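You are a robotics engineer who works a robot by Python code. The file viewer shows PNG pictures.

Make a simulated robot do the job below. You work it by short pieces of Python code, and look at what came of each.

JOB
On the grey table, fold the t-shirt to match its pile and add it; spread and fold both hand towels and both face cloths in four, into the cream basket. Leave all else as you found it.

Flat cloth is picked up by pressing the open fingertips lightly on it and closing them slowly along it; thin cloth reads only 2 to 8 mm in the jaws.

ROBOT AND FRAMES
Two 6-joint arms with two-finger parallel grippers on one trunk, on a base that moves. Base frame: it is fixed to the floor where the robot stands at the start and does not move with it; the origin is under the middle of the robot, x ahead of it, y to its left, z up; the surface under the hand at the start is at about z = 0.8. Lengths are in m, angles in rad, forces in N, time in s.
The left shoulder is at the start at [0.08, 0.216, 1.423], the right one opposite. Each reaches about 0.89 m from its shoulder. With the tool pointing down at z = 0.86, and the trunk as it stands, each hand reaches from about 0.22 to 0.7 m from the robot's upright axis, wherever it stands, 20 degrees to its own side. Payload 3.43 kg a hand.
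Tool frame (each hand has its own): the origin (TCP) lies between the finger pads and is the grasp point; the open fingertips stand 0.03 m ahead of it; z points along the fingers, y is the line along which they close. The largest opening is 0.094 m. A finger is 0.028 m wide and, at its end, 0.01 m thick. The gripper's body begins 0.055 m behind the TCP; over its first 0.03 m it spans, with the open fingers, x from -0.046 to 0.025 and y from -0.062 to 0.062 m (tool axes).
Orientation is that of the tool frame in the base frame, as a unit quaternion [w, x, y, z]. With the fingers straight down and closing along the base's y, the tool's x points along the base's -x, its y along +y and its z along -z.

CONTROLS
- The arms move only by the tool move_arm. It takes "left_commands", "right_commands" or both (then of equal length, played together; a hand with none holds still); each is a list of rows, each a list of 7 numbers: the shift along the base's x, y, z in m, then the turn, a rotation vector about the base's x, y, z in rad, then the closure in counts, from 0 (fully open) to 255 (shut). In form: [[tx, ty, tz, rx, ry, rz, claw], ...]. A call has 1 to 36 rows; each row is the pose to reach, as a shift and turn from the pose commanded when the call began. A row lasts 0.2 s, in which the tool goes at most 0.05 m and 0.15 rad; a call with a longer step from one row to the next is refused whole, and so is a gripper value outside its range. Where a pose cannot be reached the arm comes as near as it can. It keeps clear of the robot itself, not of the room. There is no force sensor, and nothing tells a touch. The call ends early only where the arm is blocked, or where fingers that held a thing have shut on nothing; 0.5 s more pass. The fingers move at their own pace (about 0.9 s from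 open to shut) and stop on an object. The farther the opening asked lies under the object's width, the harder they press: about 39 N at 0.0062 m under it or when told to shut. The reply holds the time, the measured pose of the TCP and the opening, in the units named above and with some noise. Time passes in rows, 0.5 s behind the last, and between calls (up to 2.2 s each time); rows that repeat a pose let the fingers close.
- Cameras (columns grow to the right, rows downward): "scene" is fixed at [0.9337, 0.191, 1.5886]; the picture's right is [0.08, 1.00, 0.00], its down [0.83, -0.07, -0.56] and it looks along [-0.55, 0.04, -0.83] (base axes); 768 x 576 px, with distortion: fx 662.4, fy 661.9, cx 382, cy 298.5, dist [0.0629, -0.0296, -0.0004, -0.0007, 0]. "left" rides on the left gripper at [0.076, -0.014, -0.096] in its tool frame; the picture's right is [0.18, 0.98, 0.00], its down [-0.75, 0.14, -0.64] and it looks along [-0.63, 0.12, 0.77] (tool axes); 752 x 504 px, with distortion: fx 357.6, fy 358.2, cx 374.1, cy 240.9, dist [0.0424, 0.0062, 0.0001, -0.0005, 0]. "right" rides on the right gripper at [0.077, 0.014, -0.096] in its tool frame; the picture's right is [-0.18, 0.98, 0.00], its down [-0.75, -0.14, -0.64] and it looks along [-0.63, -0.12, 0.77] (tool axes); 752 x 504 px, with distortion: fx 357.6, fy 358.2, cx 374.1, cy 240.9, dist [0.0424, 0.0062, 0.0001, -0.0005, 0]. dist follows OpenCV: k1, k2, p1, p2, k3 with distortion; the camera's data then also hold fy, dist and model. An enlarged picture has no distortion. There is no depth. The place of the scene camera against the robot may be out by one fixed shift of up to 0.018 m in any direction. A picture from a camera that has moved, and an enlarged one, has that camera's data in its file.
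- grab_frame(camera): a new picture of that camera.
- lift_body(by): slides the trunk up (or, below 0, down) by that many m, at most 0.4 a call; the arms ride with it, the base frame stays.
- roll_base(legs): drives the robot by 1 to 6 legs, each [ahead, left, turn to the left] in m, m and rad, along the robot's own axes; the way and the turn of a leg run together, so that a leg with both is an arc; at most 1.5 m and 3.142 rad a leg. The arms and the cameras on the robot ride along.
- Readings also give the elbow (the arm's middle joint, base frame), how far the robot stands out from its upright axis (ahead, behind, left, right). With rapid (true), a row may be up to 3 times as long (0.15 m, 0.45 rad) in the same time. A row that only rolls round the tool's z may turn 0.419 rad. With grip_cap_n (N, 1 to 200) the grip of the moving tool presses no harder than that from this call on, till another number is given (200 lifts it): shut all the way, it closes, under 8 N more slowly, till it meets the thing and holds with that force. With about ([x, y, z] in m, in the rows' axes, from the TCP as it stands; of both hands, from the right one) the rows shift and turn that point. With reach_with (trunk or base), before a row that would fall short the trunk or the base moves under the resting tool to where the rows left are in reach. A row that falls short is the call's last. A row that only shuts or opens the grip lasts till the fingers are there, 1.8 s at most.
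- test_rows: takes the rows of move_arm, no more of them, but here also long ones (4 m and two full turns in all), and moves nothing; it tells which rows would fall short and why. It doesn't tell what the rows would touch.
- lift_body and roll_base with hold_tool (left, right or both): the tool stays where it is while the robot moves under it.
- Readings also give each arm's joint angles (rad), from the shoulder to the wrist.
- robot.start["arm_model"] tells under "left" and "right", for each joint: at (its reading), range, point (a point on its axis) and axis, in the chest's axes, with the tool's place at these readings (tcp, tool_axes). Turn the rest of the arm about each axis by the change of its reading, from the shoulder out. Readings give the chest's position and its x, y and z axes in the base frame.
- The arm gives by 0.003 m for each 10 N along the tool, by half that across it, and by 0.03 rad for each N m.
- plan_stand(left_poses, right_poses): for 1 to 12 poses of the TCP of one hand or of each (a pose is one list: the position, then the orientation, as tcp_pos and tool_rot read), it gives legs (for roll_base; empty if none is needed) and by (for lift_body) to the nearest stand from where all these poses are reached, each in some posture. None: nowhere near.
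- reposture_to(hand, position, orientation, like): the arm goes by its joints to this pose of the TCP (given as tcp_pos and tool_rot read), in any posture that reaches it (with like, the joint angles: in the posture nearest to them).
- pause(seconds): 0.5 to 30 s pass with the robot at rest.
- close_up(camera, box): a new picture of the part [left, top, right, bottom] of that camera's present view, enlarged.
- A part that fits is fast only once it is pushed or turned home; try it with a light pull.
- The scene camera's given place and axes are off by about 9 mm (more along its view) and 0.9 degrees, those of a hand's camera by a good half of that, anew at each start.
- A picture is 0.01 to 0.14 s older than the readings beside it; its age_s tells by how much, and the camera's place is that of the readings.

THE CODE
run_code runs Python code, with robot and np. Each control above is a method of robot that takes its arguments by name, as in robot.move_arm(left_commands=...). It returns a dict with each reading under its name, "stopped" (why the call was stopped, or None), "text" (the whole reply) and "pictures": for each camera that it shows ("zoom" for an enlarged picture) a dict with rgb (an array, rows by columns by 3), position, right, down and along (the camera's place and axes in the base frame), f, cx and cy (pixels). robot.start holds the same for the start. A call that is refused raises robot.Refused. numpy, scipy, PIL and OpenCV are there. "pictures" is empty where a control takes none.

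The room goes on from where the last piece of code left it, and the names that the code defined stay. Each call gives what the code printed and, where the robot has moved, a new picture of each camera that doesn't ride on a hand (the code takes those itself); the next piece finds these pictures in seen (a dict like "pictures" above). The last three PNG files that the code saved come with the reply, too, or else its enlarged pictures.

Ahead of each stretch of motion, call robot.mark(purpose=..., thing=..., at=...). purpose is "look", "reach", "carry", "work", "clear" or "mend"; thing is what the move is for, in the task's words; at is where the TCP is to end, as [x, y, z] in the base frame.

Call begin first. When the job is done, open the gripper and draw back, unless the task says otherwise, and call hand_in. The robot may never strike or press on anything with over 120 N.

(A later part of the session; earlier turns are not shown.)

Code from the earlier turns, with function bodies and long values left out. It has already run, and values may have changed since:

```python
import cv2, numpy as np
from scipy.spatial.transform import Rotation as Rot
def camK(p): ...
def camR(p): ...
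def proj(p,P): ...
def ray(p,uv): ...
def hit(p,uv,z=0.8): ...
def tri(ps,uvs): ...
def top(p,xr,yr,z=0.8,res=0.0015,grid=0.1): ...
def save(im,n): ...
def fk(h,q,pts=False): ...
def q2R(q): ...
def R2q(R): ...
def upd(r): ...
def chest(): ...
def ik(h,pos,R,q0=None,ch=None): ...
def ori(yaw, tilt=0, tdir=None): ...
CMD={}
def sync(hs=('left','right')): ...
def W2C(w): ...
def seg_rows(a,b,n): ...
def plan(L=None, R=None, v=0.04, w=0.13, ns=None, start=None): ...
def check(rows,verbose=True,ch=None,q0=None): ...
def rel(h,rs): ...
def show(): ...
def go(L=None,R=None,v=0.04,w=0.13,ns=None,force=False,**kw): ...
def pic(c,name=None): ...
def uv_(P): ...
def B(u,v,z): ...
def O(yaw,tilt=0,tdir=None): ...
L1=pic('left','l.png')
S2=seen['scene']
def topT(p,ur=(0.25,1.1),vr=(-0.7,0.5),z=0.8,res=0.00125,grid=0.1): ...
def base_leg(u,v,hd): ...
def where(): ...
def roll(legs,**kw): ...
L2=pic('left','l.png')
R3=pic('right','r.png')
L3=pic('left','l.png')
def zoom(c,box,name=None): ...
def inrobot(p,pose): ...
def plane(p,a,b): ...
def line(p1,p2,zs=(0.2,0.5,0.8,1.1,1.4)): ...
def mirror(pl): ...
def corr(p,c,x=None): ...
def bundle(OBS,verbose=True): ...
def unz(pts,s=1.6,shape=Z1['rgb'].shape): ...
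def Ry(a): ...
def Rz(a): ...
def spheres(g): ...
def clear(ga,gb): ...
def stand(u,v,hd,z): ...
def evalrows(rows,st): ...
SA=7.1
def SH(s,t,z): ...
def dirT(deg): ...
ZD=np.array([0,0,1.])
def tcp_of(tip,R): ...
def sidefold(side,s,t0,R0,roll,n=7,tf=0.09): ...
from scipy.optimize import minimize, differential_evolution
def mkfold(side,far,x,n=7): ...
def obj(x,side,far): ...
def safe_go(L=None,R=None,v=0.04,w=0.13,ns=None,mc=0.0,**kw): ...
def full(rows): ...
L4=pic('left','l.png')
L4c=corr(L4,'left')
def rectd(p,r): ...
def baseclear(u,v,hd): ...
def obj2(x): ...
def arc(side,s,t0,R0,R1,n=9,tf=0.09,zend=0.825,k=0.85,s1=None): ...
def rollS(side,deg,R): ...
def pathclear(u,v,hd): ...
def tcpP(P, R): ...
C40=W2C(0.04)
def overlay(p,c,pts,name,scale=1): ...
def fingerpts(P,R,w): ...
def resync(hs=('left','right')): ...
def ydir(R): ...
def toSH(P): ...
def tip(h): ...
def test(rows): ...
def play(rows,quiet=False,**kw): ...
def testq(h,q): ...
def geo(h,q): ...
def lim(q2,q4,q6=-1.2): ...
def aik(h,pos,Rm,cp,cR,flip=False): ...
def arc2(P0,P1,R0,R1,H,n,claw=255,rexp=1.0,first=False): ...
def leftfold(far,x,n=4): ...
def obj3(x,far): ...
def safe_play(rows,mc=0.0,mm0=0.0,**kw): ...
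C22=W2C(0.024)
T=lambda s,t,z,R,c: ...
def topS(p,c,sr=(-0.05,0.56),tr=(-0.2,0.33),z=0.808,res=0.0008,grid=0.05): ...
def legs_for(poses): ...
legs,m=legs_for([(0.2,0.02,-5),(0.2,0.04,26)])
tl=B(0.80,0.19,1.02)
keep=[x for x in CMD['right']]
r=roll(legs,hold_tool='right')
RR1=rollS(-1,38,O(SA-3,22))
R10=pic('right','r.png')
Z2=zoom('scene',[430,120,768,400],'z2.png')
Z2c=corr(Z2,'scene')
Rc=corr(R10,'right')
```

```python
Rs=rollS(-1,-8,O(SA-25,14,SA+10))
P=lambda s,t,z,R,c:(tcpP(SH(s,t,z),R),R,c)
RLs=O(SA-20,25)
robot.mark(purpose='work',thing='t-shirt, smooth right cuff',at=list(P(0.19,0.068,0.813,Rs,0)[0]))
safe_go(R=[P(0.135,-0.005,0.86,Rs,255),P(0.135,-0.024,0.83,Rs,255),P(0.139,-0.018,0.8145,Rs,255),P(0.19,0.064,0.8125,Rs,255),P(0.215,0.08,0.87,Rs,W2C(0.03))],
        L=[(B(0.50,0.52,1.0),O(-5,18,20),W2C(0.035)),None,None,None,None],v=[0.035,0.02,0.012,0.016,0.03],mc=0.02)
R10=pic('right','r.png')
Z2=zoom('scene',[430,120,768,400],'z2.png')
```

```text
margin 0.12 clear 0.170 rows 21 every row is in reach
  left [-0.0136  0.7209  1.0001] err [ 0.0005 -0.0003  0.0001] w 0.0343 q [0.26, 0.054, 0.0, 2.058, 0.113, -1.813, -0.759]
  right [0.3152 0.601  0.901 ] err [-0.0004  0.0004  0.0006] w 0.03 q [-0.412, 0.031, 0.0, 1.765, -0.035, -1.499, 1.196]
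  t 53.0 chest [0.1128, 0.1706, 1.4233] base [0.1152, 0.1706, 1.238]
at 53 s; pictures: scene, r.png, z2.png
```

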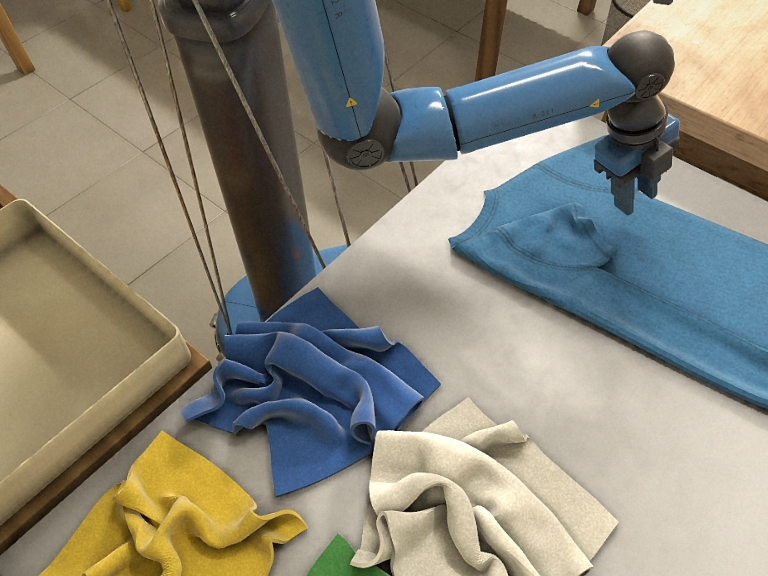

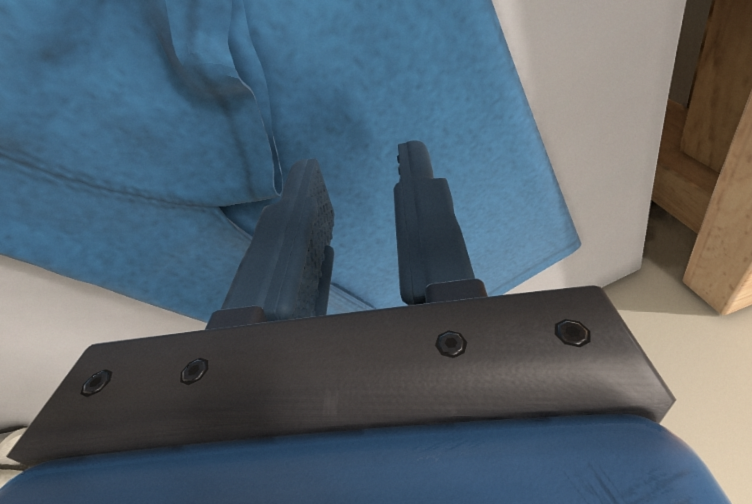

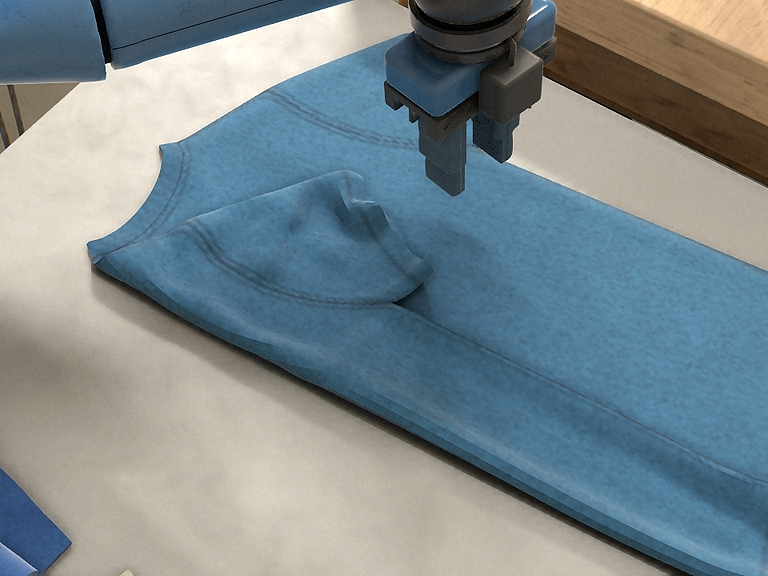

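```python
cp,cR=chest(); print(uv_(cp), toSH(hit(corr(R10,'right'),[(581,245)],0.805)))
def lf(x,n=4):
    tn,tf,rn,rf,y0,y1,tn1,tf1,yf=x
    a=O(SA+yf,tf); b=O(SA+y0,tn); a1=rollS(1,rf,O(SA-yf*0,tf1)); b1=rollS(1,rn,O(SA+y1,tn1))
    Rr=[list(P(0.484,0.149,0.8015,a,0))]+arc2(SH(0.484,0.136,0.808),SH(0.484,0.048,0.822),a,a1,0.036,n)+[list(P(0.484,-0.005,0.814,a1,0))]
    Ll=[list(P(0.152,0.227,0.8015,b,0))]+arc2(SH(0.148,0.215,0.808),SH(0.146,-0.034,0.83),b,b1,0.10,n)+[list(P(0.16,-0.085,0.82,b1,0))]
    return {'right':Rr,'left':Ll}
def obj4(x):
    mm,cl=evalrows(lf(x[1:]),(np.r_[cp[:2],x[0]],cR))
    return -min(mm*0.3,cl,0.03)-0.0001*(x[3]+x[4])/2+0.0001*(abs(x[5]+20)+abs(x[6])+abs(x[9]))/2+0.0001*(x[1]+x[2])/2+0.02*abs(x[0]-1.423)
s=differential_evolution(obj4,[(1.27,1.45),(5,35),(0,38),(-20,45),(0,45),(-35,25),(-25,25),(5,40),(0,45),(-10,20)],maxiter=80,popsize=7,seed=1,polish=False); x=s.x
print(x.round(2),np.round(evalrows(lf(x[1:],12),(np.r_[cp[:2],x[0]],cR)),3))
rows=lf(x[1:],6)
for i in range(len(rows['left'])):
    st=(np.r_[cp[:2],x[0]],cR); a=aik('left',rows['left'][i][0],rows['left'][i][1].as_matrix(),*st); b=aik('right',rows['right'][i][0],rows['right'][i][1].as_matrix(),*st)
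    print(i,a[0].round(2),round(a[1],2),b[0].round(2),round(b[1],2),round(clear(a[2],b[2]),3))
```

```text
[[0.2004 0.0409 1.4233]] [[0.4982 0.1711]]
[  1.34   5.92  35.3  -18.23  44.33 -20.22 -11.76  30.31   9.23  -0.67] [0.101 0.072]
0 [-0.24  0.08  0.    1.77  0.04 -1.76 -0.43] 0.25 [-0.33  0.79  0.    0.54 -0.49 -0.88  0.9 ] 0.14 0.109
1 [-0.27  0.06  0.    1.97  0.12 -1.87 -0.33] 0.14 [-0.25  0.66  0.    0.87 -0.22 -1.01  0.67] 0.47 0.129
2 [-0.36  0.06  0.    2.09  0.17 -1.91 -0.18] 0.1 [-0.17  0.61  0.    1.01 -0.   -1.08  0.53] 0.61 0.121
3 [-0.5   0.05  0.    2.15  0.18 -1.85  0.01] 0.16 [-0.07  0.58  0.    1.08  0.2  -1.14  0.4 ] 0.68 0.103
4 [-0.66  0.01  0.    2.13  0.15 -1.68  0.18] 0.32 [ 0.02  0.58  0.    1.06  0.41 -1.18  0.28] 0.66 0.079
5 [-0.78 -0.04  0.    2.04  0.11 -1.44  0.3 ] 0.27 [ 0.11  0.61  0.    0.94  0.6  -1.18  0.15] 0.54 0.076
6 [-0.82 -0.1   0.    1.91  0.1  -1.15  0.36] 0.24 [ 0.16  0.7   0.    0.67  0.8  -1.15 -0.03] 0.27 0.131
7 [-0.92  0.    0.    1.79  0.03 -1.12  0.47] 0.12 [ 0.26  0.68  0.    0.69  0.81 -1.21 -0.1 ] 0.29 0.108
at 53 s; pictures: none, as the robot has not moved
```

```python
st=(np.r_[cp[:2],1.343],cR)
for xx in([8,35,-15,30,-20,-10,28,22,0],[8,35,-12,35,-20,-8,25,20,0],[8,33,-18,25,-20,-10,28,25,0]): print(np.round(evalrows(lf(xx,12),st),3))
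xx=[8,35,-15,30,-20,-10,28,22,0]
a=O(SA,35); b=O(SA-20,8); C30=W2C(0.031)
gR=SH(0.484,0.149,0.8015); gL=SH(0.152,0.227,0.8015)
robot.mark(purpose='reach',thing='t-shirt, left hem corner and left sleeve',at=list(tcpP(gR,a)))
safe_go(R=[(tcpP(gR+ZD*0.11,a),a,C30)],L=[(B(0.55,0.40,0.97),O(-10,12,0),C30),(tcpP(gL+ZD*0.11,b),b,C30)][1:],w=0.14,mc=0.02)
r=robot.lift_body(by=-0.08); upd(r); sync(); show()
L5=pic('left'); R5=pic('right')
overlay(L5,'left',fingerpts(gL+ZD*0.004,b,0.031),'l.png'); overlay(R5,'right',fingerpts(gR+ZD*0.004,a,0.031),'r.png')
```

```text
[0.053 0.043]
[-0.011  0.043]
[0.093 0.038]
margin 0.18 clear 0.118 rows 7 every row is in reach
  left [0.1577 0.6477 0.9429] err [ 0.0001 -0.0001 -0.0001] w 0.0312 q [-0.229, 0.075, 0.0, 1.869, 0.061, -1.817, -0.433]
  right [0.4163 0.8514 0.9427] err [ 0.0003  0.0009 -0.0008] w 0.03 q [-0.33, 0.735, 0.0, 0.735, -0.431, -1.009, 0.805]
  t 55.6 chest [0.1129, 0.1704, 1.4233] base [0.1153, 0.1706, 1.238]
  left [0.1579 0.6474 0.8639] err [0. 0. 0.] w 0.0312 q [-0.23, 0.077, 0.0, 1.871, 0.061, -1.82, -0.431]
  right [0.4165 0.8514 0.8637] err [0. 0. 0.] w 0.03 q [-0.33, 0.735, 0.0, 0.738, -0.429, -1.011, 0.803]
  t 57.1 chest [0.1129, 0.17, 1.3432] base [0.1153, 0.1706, 1.238]
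at 57 s; pictures: scene, l.png, r.png
```

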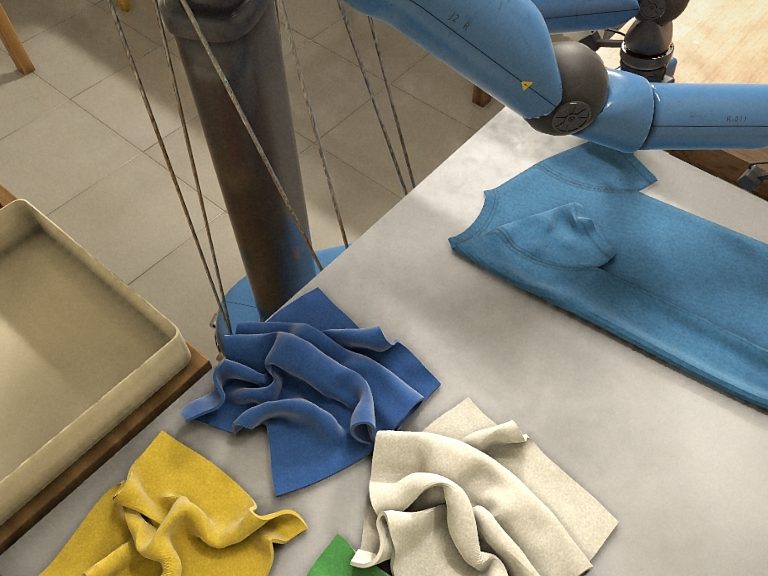

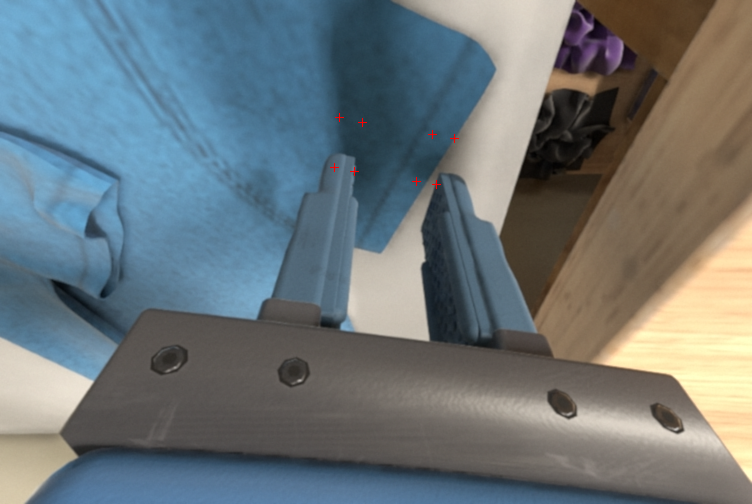

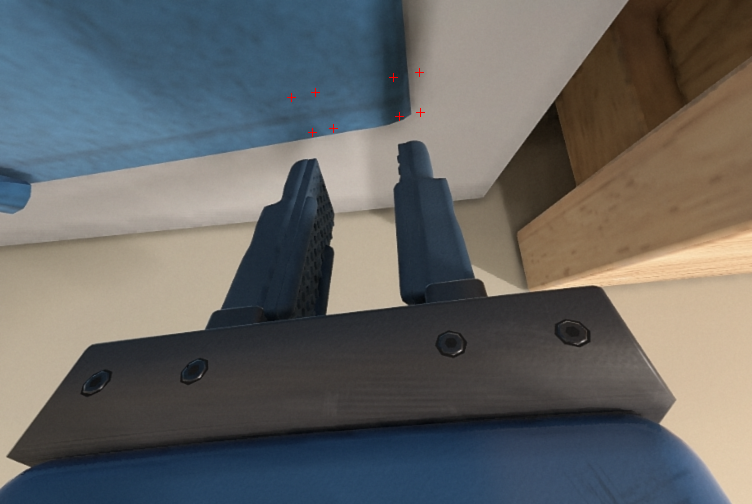

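```python
gR=SH(0.484,0.147,0.8013); gL=SH(0.151,0.225,0.8013)
safe_go(L=[(tcpP(gL+ZD*0.008,b),b,C30),(tcpP(gL,b),b,C30),(None,None,C30),(tcpP(gL-ydir(b)*0.012,b),b,255),(None,None,255)],
        R=[(tcpP(gR+ZD*0.008,a),a,C30),(tcpP(gR,a),a,C30),(None,None,C30),(tcpP(gR-ydir(a)*0.012,a),a,255),(None,None,255)],v=[0.015,0.004,1,1,1],ns=[0,0,1,5,2])
L7=pic('left','l.png'); R7=pic('right','r.png')
```

```text
margin 0.15 clear 0.118 rows 12 every row is in reach
  left [0.1648 0.6359 0.834 ] err [-0.0001  0.0002  0.0012] w 0.0043 q [-0.264, 0.044, 0.0, 1.813, 0.052, -1.728, -0.407]
  right [0.4269 0.842  0.8349] err [-0.0002  0.0001  0.0016] w 0.0027 q [-0.311, 0.728, 0.0, 0.656, -0.443, -0.922, 0.827]
  t 60.0 chest [0.1124, 0.1692, 1.3433] base [0.1152, 0.1706, 1.238]
at 60 s; pictures: scene, l.png, r.png
```

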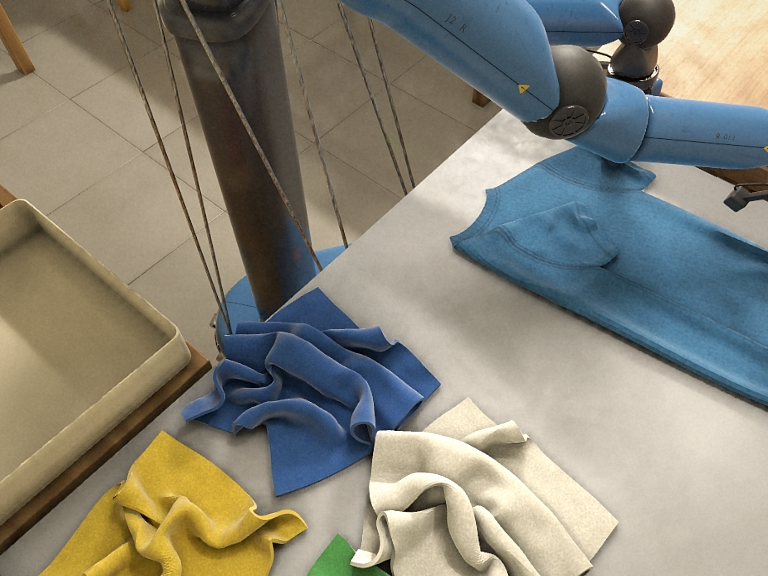

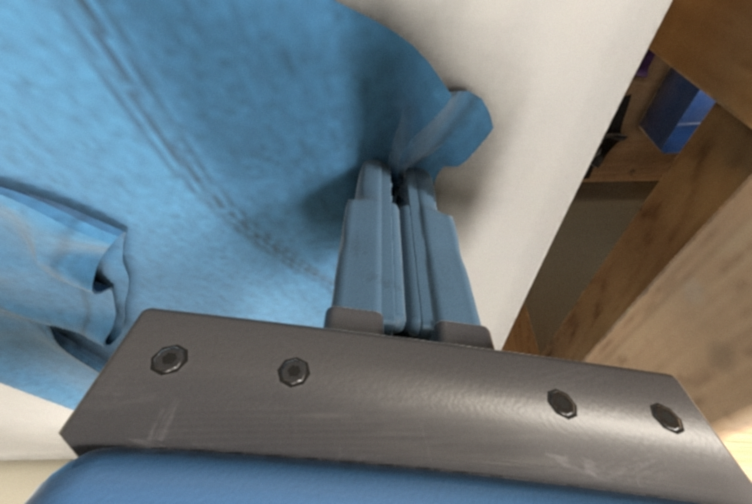

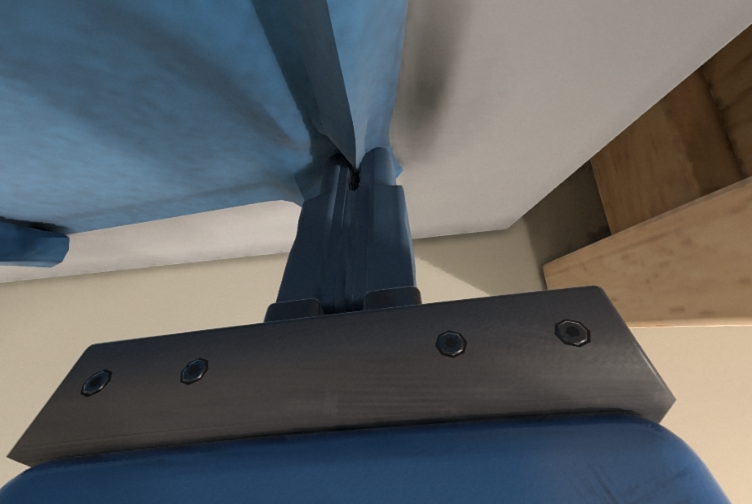

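```python
a1=rollS(1,28,O(SA,24)); b1=rollS(1,-15,O(SA-10,28))
rows={'right':arc2(tip('right'),SH(0.485,0.048,0.823),a,a1,0.036,12),'left':arc2(tip('left'),SH(0.147,-0.030,0.833),b,b1,0.098,12)}
robot.mark(purpose='work',thing='t-shirt, fold left side in',at=list(rows['left'][-1][0]))
safe_play(rows,mc=0.005)
L8=pic('left','l.png'); R8=pic('right','r.png')
```

```text
margin 0.13 clear 0.041 rows 12 every row is in reach
  left [0.3446 0.483  0.8575] err [-0.0004  0.     -0.0005] w 0.0043 q [-0.829, -0.066, 0.0, 1.908, 0.049, -1.255, 0.389]
  right [0.5086 0.7853 0.8472] err [-0.001 -0.     0.   ] w 0.0027 q [0.028, 0.496, 0.0, 1.1, 0.344, -1.049, 0.321]
  t 64.3 chest [0.113, 0.1701, 1.3432] base [0.1153, 0.1706, 1.238]
at 65 s; pictures: scene, l.png, r.png
```

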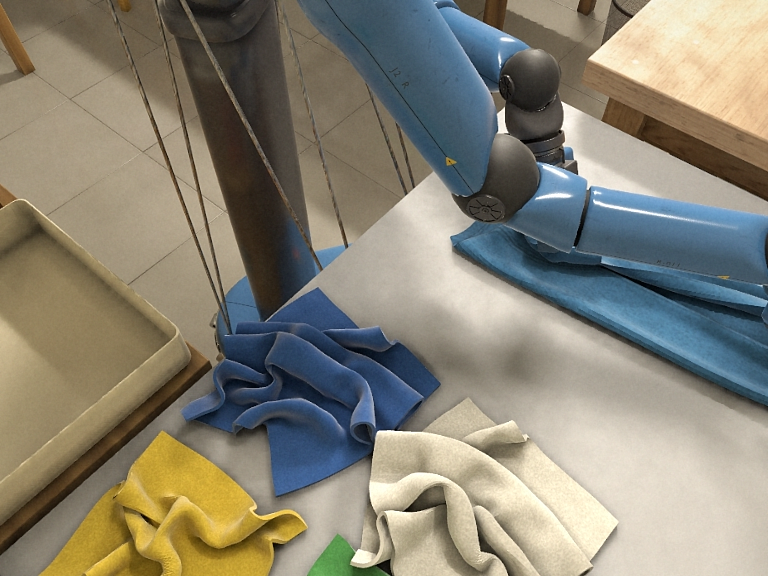

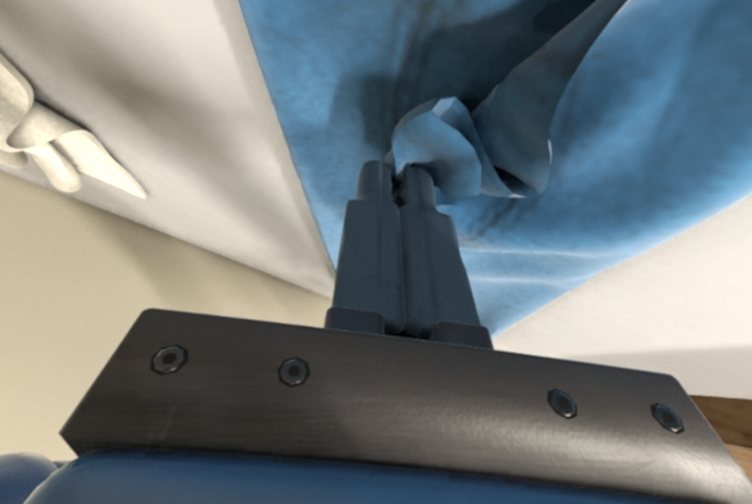

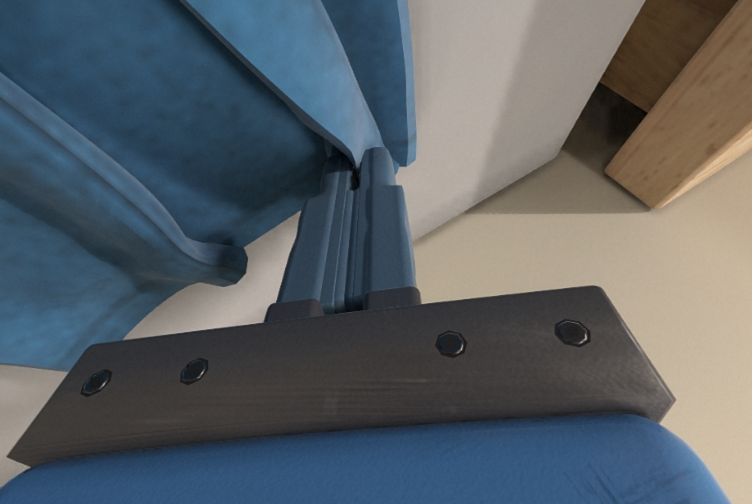

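```python
print(toSH(hit(corr(L8,'left'),[(751,195),(600,270),(495,335),(240,0),(290,150),(330,265)],0.812)))
print(toSH(hit(corr(R8,'right'),[(415,160),(408,0),(245,262),(0,70)],0.812)))
save(np.hstack([topS(L8,'left',tr=(-0.15,0.2),z=0.812),topS(R8,'right',tr=(-0.15,0.2),z=0.812)]),'t1.png')
```

```text
[[ 0.1201  0.0778]
 [ 0.1945  0.0756]
 [ 0.3984  0.0822]
 [ 0.0952 -0.0876]
 [ 0.1715 -0.0909]
 [ 0.3586 -0.0962]]
[[ 0.5074  0.0786]
 [ 0.4339  0.0817]
 [ 0.5026 -0.0137]
 [ 0.4045 -0.0115]]
at 65 s; pictures: t1.png
```

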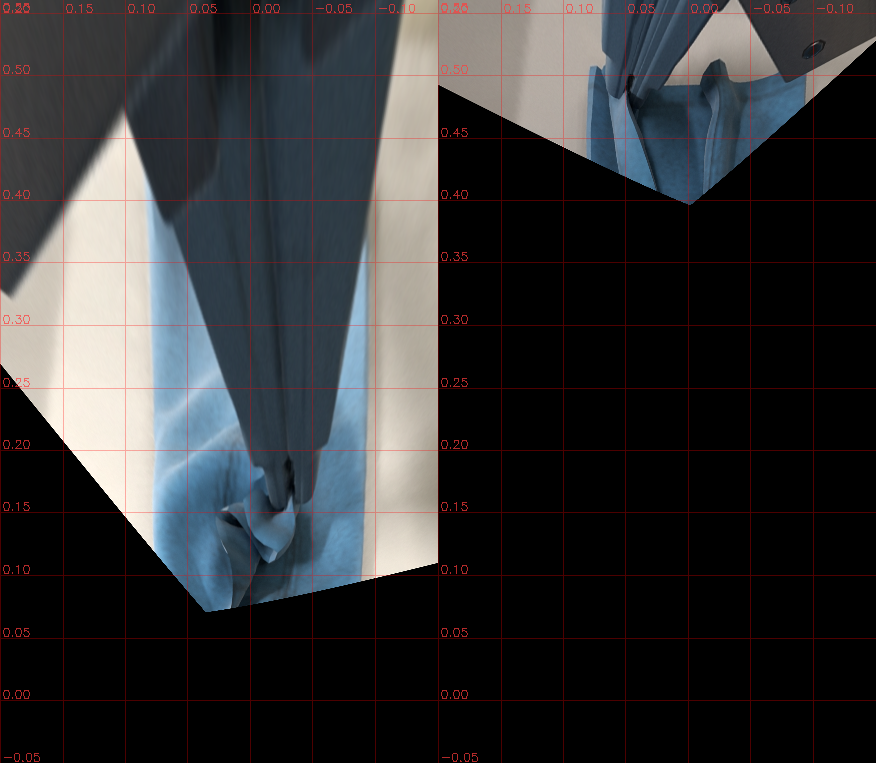

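```python
C26=W2C(0.026)
a2=rollS(1,15,O(SA,26)); b2=rollS(1,-12,O(SA+10,24))
safe_go(R=[T(0.485,0.058,0.821,a1,255),T(0.485,0.052,0.822,a1,C26),P(0.485,0.04,0.816,a2,C26),P(0.485,-0.012,0.815,a2,C26),P(0.48,-0.03,0.87,a2,C26)],
        L=[T(0.147,-0.006,0.830,b1,255),T(0.147,-0.010,0.830,b1,C26),P(0.147,-0.014,0.822,b1,C26),P(0.165,-0.075,0.822,b2,C26),P(0.15,-0.05,0.885,b2,C26)],v=[0.01,0.02,0.02,0.016,0.03],ns=[3,3,2,0,0],mc=0.005)
L8=pic('left','l.png'); R8=pic('right','r.png')
```

```text
margin -0.09 clear 0.006 rows 16 every row is in reach
  left [0.3682 0.4704 0.9163] err [-0.     -0.0007 -0.0007] w 0.0261 q [-0.956, 0.117, 0.0, 1.937, -0.136, -1.642, 0.806]
  right [0.5617 0.7358 0.9017] err [-0.0011 -0.0005  0.0002] w 0.0261 q [0.08, 0.436, 0.0, 1.407, 0.119, -1.339, 0.318]
  t 70.8 chest [0.1131, 0.1699, 1.3431] base [0.1153, 0.1706, 1.238]
at 71 s; pictures: scene, l.png, r.png
```

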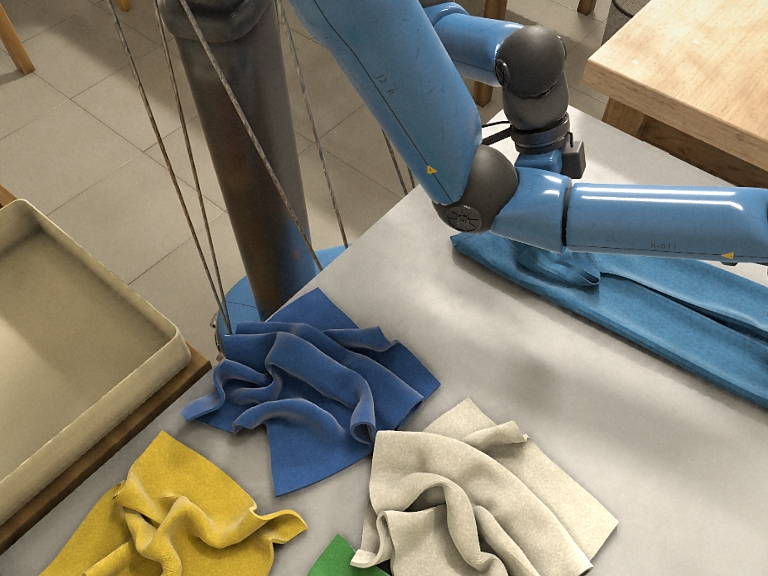

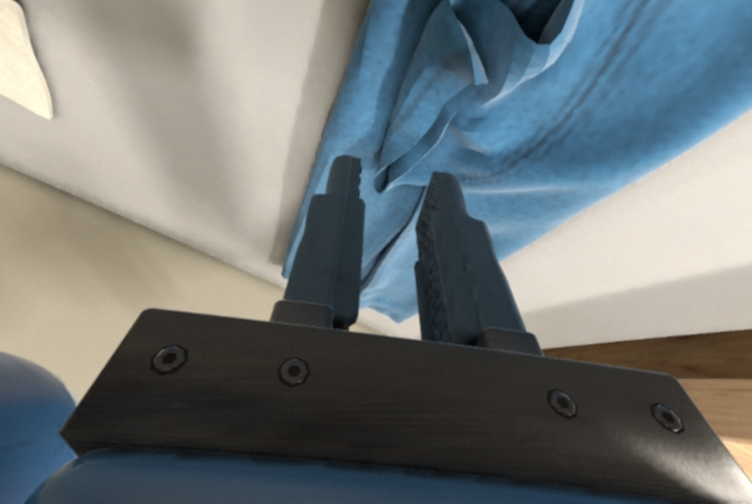

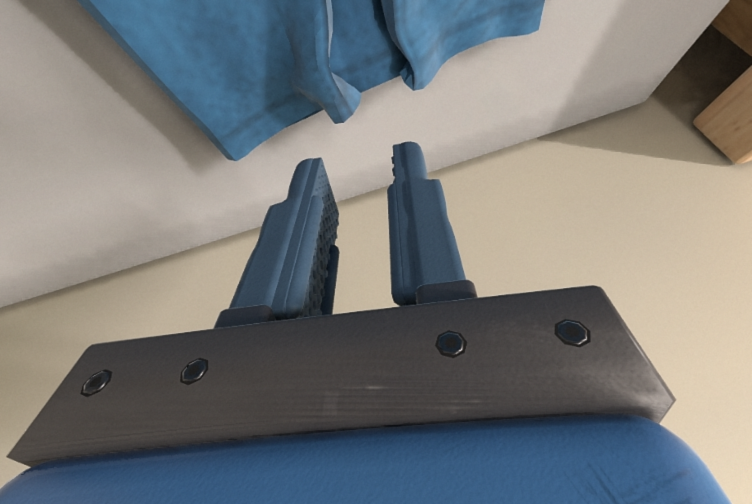

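```python
def lean(R,deg,tdir): return Rot.from_rotvec(np.cross(dirT(tdir),ZD)*np.radians(deg))*R
print(lean(O(0),20,0).apply([0,0,1]), O(0,20).apply([0,0,1]))
def hf(x,yl,n=8):
    f0,f1,ol,orr=x; out={}
    for h,t,yaw,od in(('left',0.058,SA+yl,SA-90),('right',-0.078,SA+90,SA+90)):
        Rb=lean(O(yaw),ol if h=='left' else orr,od); R0=lean(Rb,f0,SA); R1=lean(Rb,f1,SA)
        out[h]=[list(P(0.035,t,0.803,R0,0))]+arc2(SH(0.045,t,0.81),SH(0.47,t,0.84),R0,R1,0.17,n,rexp=0.5)+[list(P(0.53,t,0.83,R1,0))]
    return out
for yl in(-90,90):
    def ob(x):
        mm,cl=evalrows(hf([0,*x[4:]],yl,6),stand(*x[:4])); return -min(mm*0.3,cl,baseclear(*x[:3])+0.015,0.03)+0.0001*(x[4]+x[5]+x[6])/2+0.02*abs(x[3]-1.343)
    s=differential_evolution(ob,[(0.1,0.23),(-0.02,0.12),(-10,26),(1.28,1.45),(0,40),(0,25),(0,25)],maxiter=50,popsize=7,seed=1,polish=False); x=s.x
    print(yl,x.round(3),np.round(evalrows(hf([0,*x[4:]],yl,14),stand(*x[:4])),3),baseclear(*x[:3]))
save(np.hstack([topS(L8,'left',tr=(-0.15,0.2),z=0.815),topS(R8,'right',tr=(-0.15,0.2),z=0.812)]),'t1.png')
```

```text
[ 0.2418  0.2418 -0.9397] [ 0.2418  0.2418 -0.9397]
-90 [ 0.224  0.003  9.805  1.378 38.285  0.184  2.798] [0.097 0.039] 0.018156940672750338
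90 [ 0.224 -0.007 12.314  1.355 38.283  9.641  9.852] [0.09  0.031] 0.02917578342369173
at 71 s; pictures: t1.png
```

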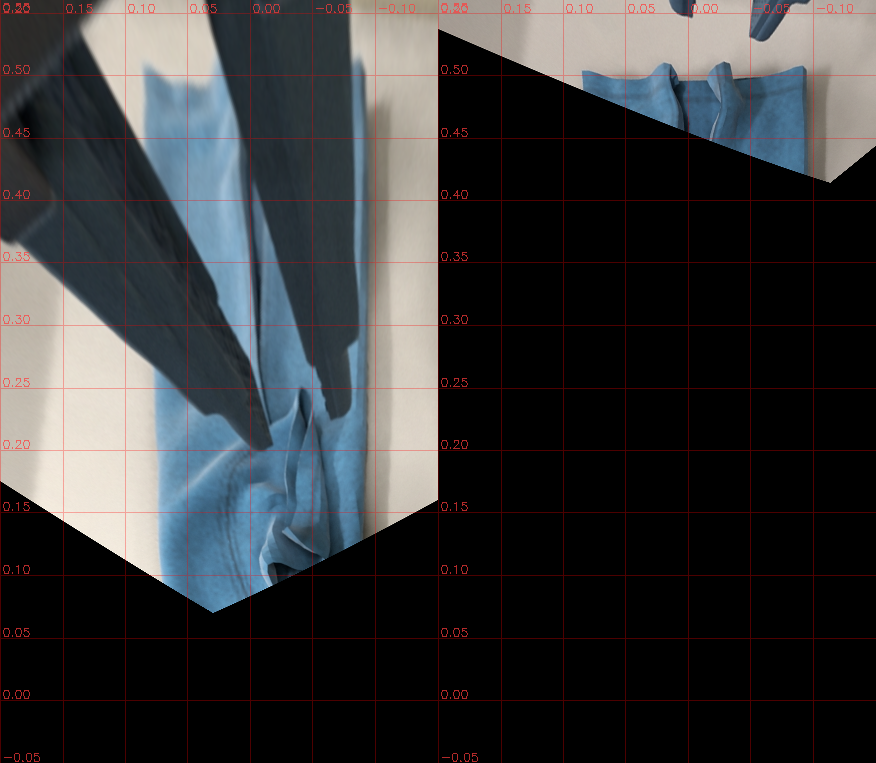

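```python
for z in(0.86,0.87,0.88,0.89,0.90):
    a_=uv_(hit(L4c,[(420,276),(590,50),(620,10)],z))[:,0]
    print(z,'L2 front u',uv_(hit(corr(L2,'left'),[(275,226),(440,3)],z))[:,0].round(3),'S corner',uv_(hit(corr(S2,'scene'),[(586,60),(640,1),(767,135)],z))[:,:2].round(3).tolist(),'R3',uv_(hit(corr(R3,'right'),[(672,124),(751,205)],z))[:,:2].round(3).tolist(),'L1',uv_(hit(corr(L1,'left'),[(310,187),(751,197)],z))[:,:2].round(3).tolist())
save(np.hstack([topT(L4c,(0.35,1.0),(0.4,1.1),z=0.884,res=0.0012),topT(corr(L3,'left'),(0.35,1.0),(0.4,1.1),z=0.884,res=0.0012)]),'t1.png')
save(cv2.resize(L4['rgb'][0:340,412:752],None,fx=3,fy=3,interpolation=cv2.INTER_CUBIC),'a.png')
save(cv2.resize(L3['rgb'][0:140,0:700],None,fx=2,fy=2,interpolation=cv2.INTER_CUBIC),'b.png')
```

```text
0.86 L2 front u [0.446 0.445] S corner [[0.431, 0.456], [0.419, 0.665], [0.739, 0.47]] R3 [[0.443, 0.449], [0.445, 0.57]] L1 [[1.064, 0.44], [0.532, 0.443]]
0.87 L2 front u [0.447 0.446] S corner [[0.436, 0.443], [0.424, 0.648], [0.74, 0.457]] R3 [[0.443, 0.439], [0.445, 0.554]] L1 [[1.057, 0.432], [0.539, 0.434]]
0.88 L2 front u [0.448 0.447] S corner [[0.441, 0.429], [0.43, 0.632], [0.741, 0.443]] R3 [[0.444, 0.429], [0.445, 0.539]] L1 [[1.05, 0.423], [0.546, 0.426]]
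0.89 L2 front u [0.448 0.447] S corner [[0.446, 0.416], [0.435, 0.616], [0.742, 0.43]] R3 [[0.444, 0.419], [0.445, 0.524]] L1 [[1.043, 0.415], [0.552, 0.417]]
0.9 L2 front u [0.449 0.448] S corner [[0.452, 0.403], [0.44, 0.6], [0.743, 0.416]] R3 [[0.444, 0.409], [0.446, 0.508]] L1 [[1.036, 0.406], [0.559, 0.409]]
at 71 s; pictures: t1.png, a.png, b.png
```

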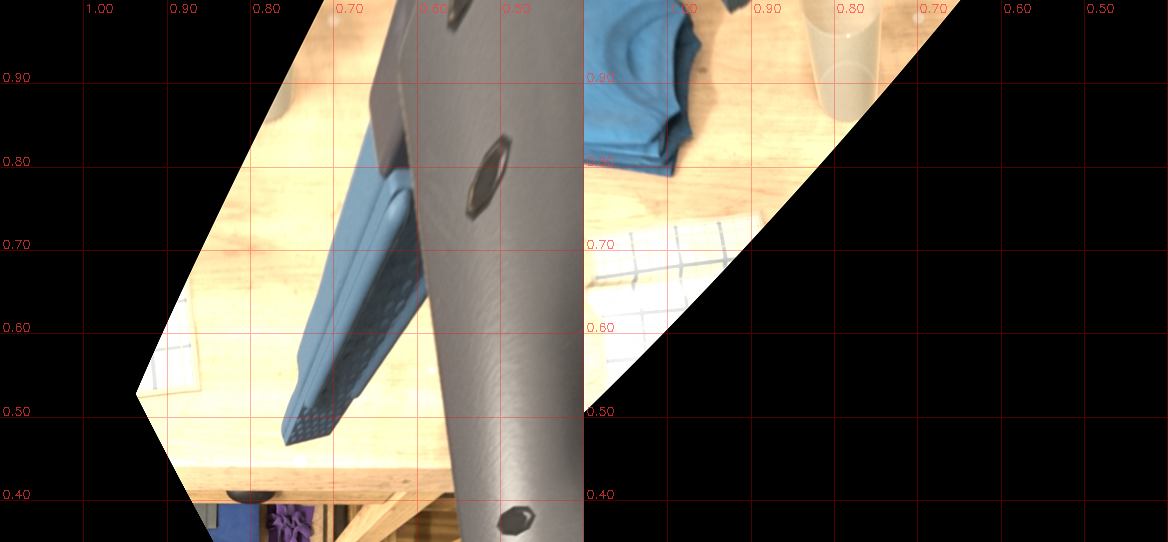

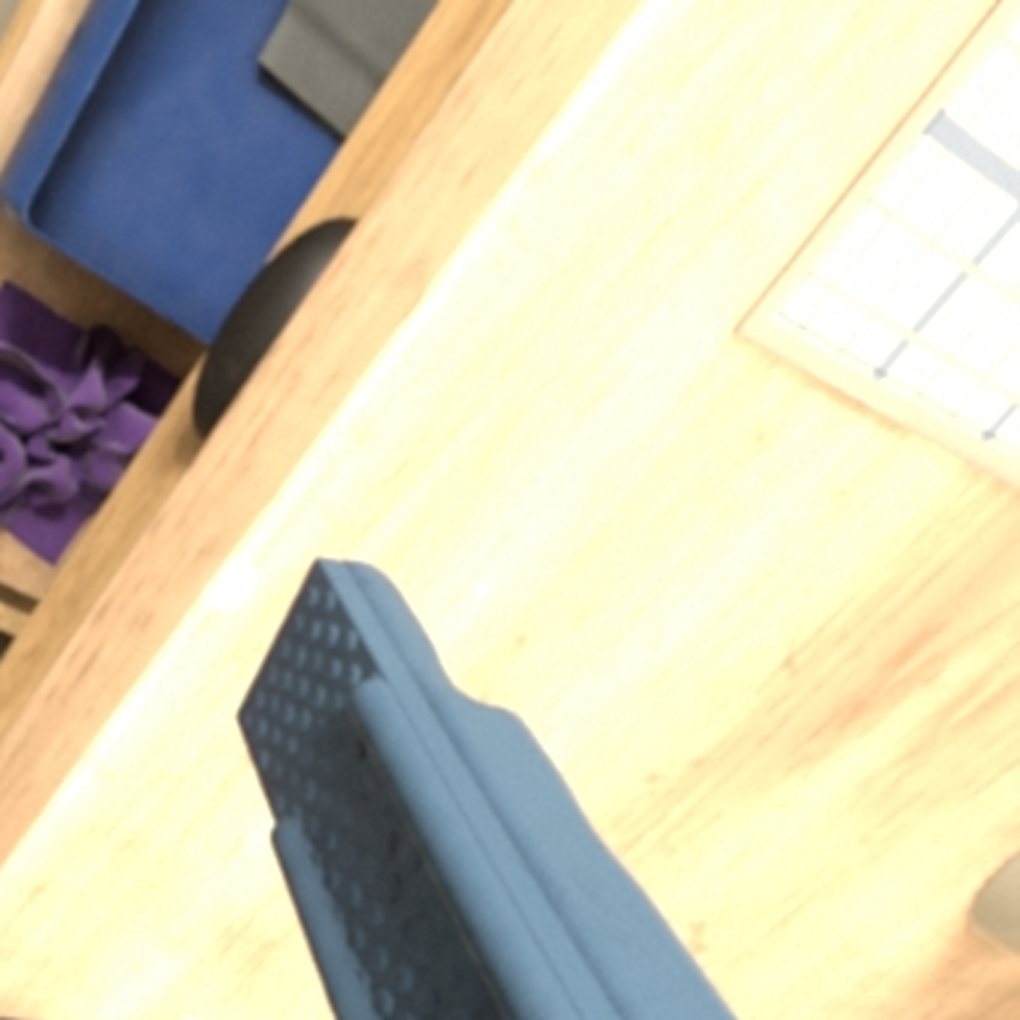

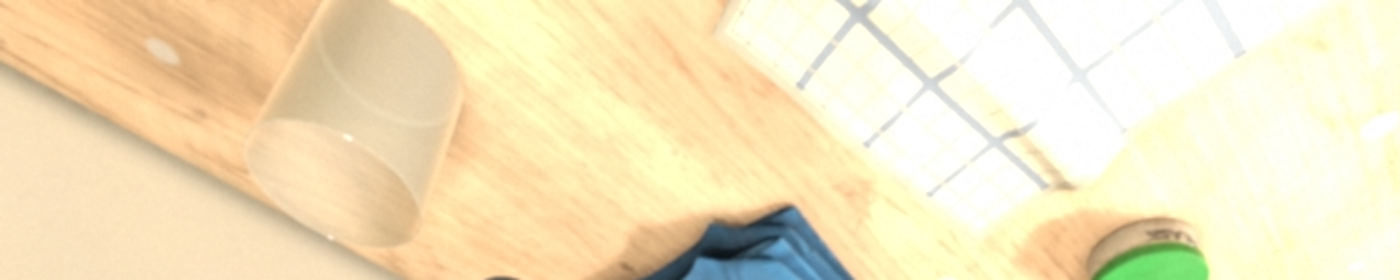

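```python
def at_stand(pose,st):
    # the pose that, riding along with the base from here to st, ends up at the given pose
    cp,cR=chest(); M=cR@st[1].T
    return (M@(np.array(pose[0])-st[0])+cp,Rot.from_matrix(M)*pose[1],pose[2])
legs,m=legs_for([(0.22,-0.002,11)]); print(m)
st=stand(0.22,-0.002,11,chest()[0][2])
HL=lean(O(SA+90),10,SA-90); HR=lean(O(SA+90),10,SA+90)
pl=P(0.02,0.075,0.85,HL,C40); pr=P(0.02,-0.095,0.85,HR,C40)
print(np.round(evalrows(hf([0,38,10,10],90,14),st),3))
l=at_stand(pl,st); r_=at_stand(pr,st); print(uv_(l[0]),uv_(r_[0]))
rows=plan(L=[(B(0.47,0.24,0.915),O(65,10,20),C40),l],R=[(B(0.72,0.06,0.92),O(60,10,20),C40),r_],w=0.145)
print(evalrows(rows,chest()),test(rows))
```

```text
0.02158745157947895
[0.042 0.032]
[[0.3845 0.282  0.8818]] [[0.4524 0.1148 0.8818]]
(np.float64(0.028625565023714827), np.float64(0.02611755799662792)) every row is in reach
at 71 s; pictures: scene
```

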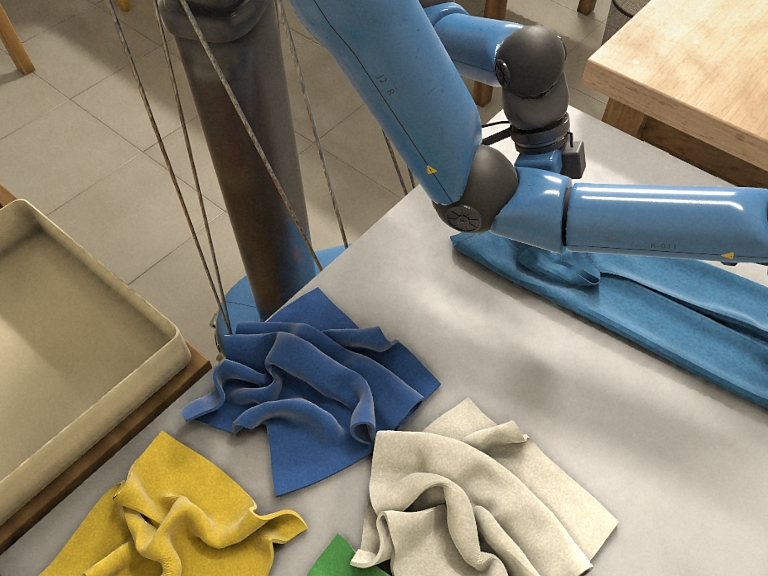

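```python
robot.mark(purpose='reach',thing='t-shirt, both shoulders',at=list(pl[0]))
safe_play(rows,mc=0.015)
r=roll(legs)
Z2=zoom('scene',[430,150,768,430],'z2.png')
L8=pic('left','l.png'); R8=pic('right')
save(topS(Z2,'scene',tr=(-0.15,0.2),z=0.812),'t1.png')
```

```text
margin 0.03 clear 0.026 rows 15 every row is in reach
  left [0.0729 0.4709 0.8807] err [ 0.0004 -0.0004 -0.0011] w 0.0413 q [-0.225, -0.405, 0.0, 2.368, 0.183, -1.929, 1.799]
  right [0.238  0.4006 0.8817] err [-0.0007 -0.0005 -0.0001] w 0.0413 q [-0.661, -0.33, 0.0, 2.32, 0.134, -1.869, -0.785]
  t 74.3 chest [0.1132, 0.1703, 1.3432] base [0.1153, 0.1706, 1.238]
stopped None
base uv [0.2184 0.0008 1.3432] hd 10.903124178972924 out [0.32, 0.39, 0.36, 0.38] L [0.4595 0.1847 0.8806] R [0.481  0.0068 0.8819]
at 76 s; pictures: scene, z2.png, l.png, t1.png
```

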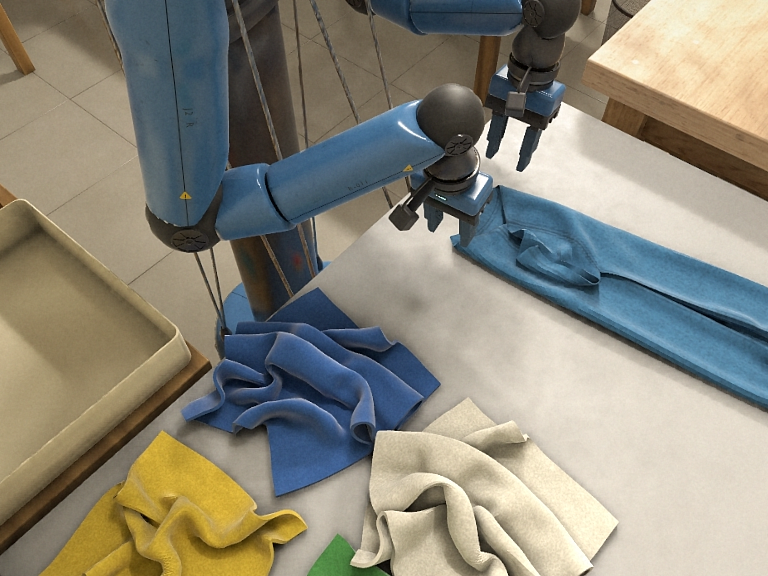

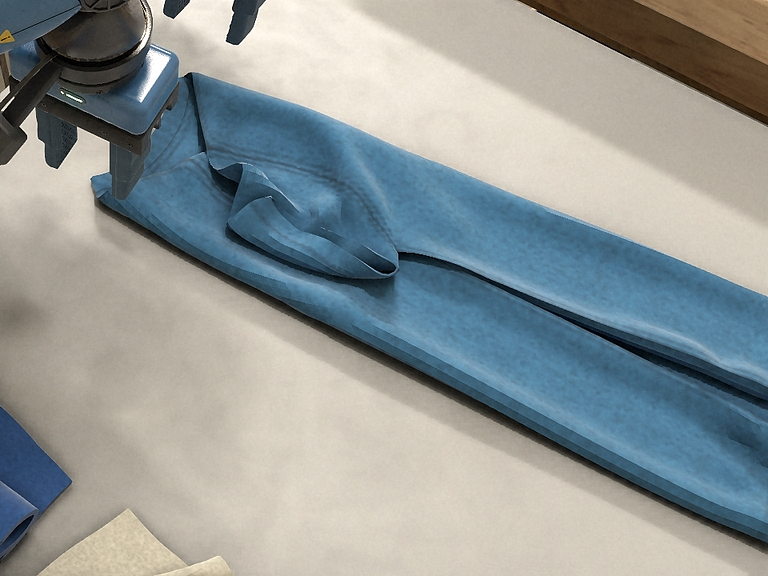

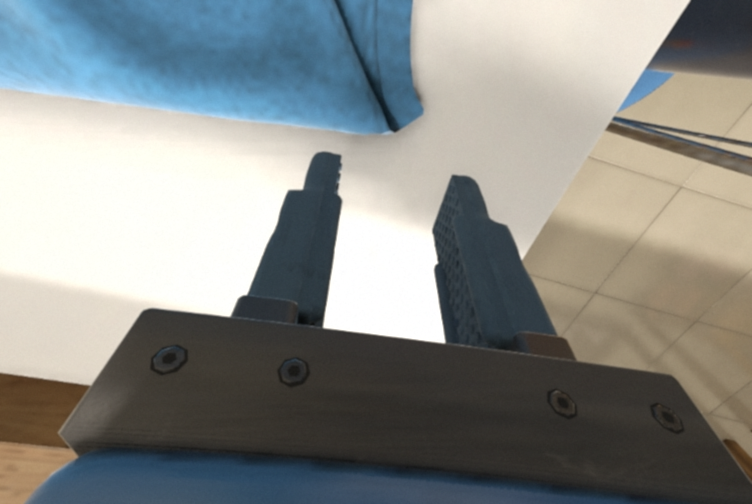

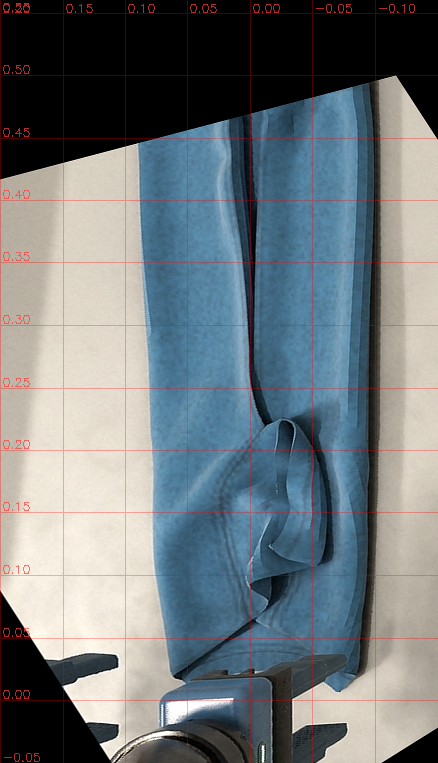

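```python
save(R8['rgb'],'r.png')
Z3=zoom('scene',[480,185,630,305],'z3.png')
```

```text
at 76 s; pictures: r.png, z3.png
```

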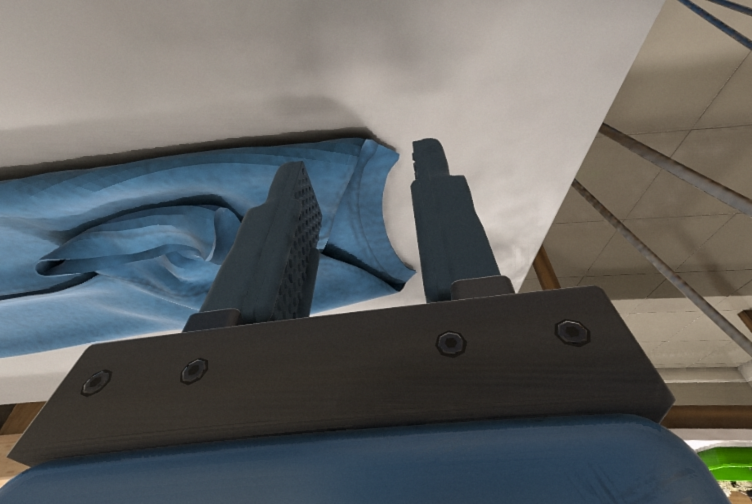

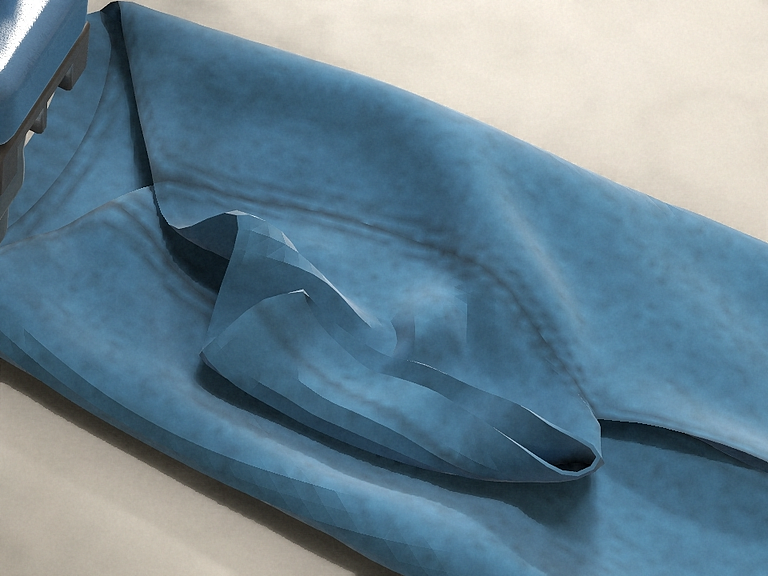

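```python
Z3c=corr(Z3,'scene'); Rc=corr(R8,'right'); Lc=corr(L8,'left'); Z2c=corr(Z2,'scene')
for a_,b_ in(((303,291),(208,260)),((600,462),(37,268)),((202,355),(220,208)),((115,2),(400,291)),((152,187),(323,248))):
    X,e=tri([Z3c,Rc],[a_,b_]); print(toSH(X),X[2].round(4),np.round(e,4))
X,e=tri([Lc,Rc],[(394,132),(400,291)]); print('L corner',toSH(X),X[2],e)
X,e=tri([Lc,Rc],[(423,111),(415,272)]); print('L tip',toSH(X),X[2],e)
X,e=tri([Z2c,Rc],[(92,178),(398,153)]); print('R tip',toSH(X),X[2],e)
X,e=tri([Z2c,Rc],[(98,196),(368,139)]); print('R corner',toSH(X),X[2],e)
save(np.hstack([topS(R8,'right',sr=(-0.03,0.25),tr=(-0.13,0.12),z=0.811,res=0.0005),topS(L8,'left',sr=(-0.03,0.25),tr=(-0.13,0.12),z=0.811,res=0.0005)]),'t1.png')
```

```text
[[ 0.1281 -0.0334]] 0.8328 [0.0006 0.0006]
[[ 0.2275 -0.0448]] 0.8317 [0.002 0.002]
[[ 0.1104 -0.0596]] 0.8178 [0.0004 0.0004]
[[0.0212 0.0565]] 0.8157 [0.001 0.001]
[[ 0.0665 -0.005 ]] 0.8125 [0.001 0.001]
L corner [[0.0202 0.0604]] 0.8129400216563456 [0.0021003342896222825, 0.002100334289622289]
L tip [[0.0067 0.0503]] 0.8033790319447801 [0.0015426660480284352, 0.0015426660480283556]
R tip [[ 0.0066 -0.0686]] 0.8080276129443414 [0.0009949401084503654, 0.0009949401084503]
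R corner [[ 0.02   -0.0842]] 0.8131242149132002 [0.0006790680490849786, 0.0006790680490848511]
at 76 s; pictures: t1.png
```

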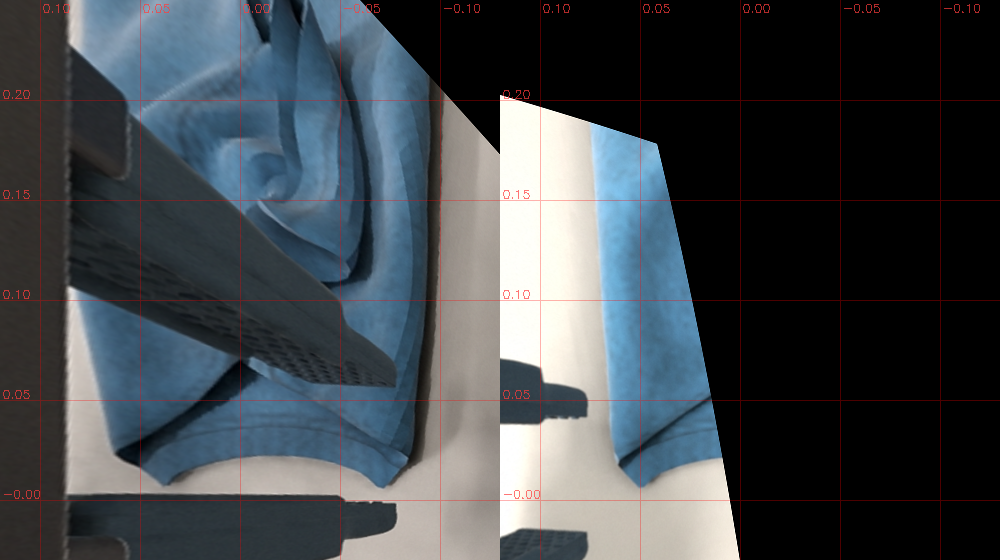

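```python
HL2=lean(O(SA+90),17,SA-90); HR2=lean(O(SA+90),17,SA+90); C55=W2C(0.055)
resync()
# the lowest edge of a leaning fingertip lies 0.012 m outward of its middle
Lw=[P(0.082,0.028,0.835,HL2,C55),P(0.082,0.022,0.812,HL2,C55),P(0.082,0.022,0.8055,HL2,C55),P(0.082,0.056,0.8055,HL2,C55),P(0.07,0.06,0.835,HL2,C55)]
Rw=[P(0.075,-0.058,0.835,HR2,C55),P(0.075,-0.052,0.812,HR2,C55),P(0.075,-0.052,0.8055,HR2,C55),P(0.075,-0.074,0.8055,HR2,C55),P(0.065,-0.078,0.835,HR2,C55)]
rows=plan(Lw,Rw,v=[0.03,0.015,0.004,0.007,0.02]); print(evalrows(rows,chest()),test(rows))
```

```text
(np.float64(0.08936610583571492), np.float64(0.010416958020272715)) every row is in reach
at 76 s; pictures: scene
```

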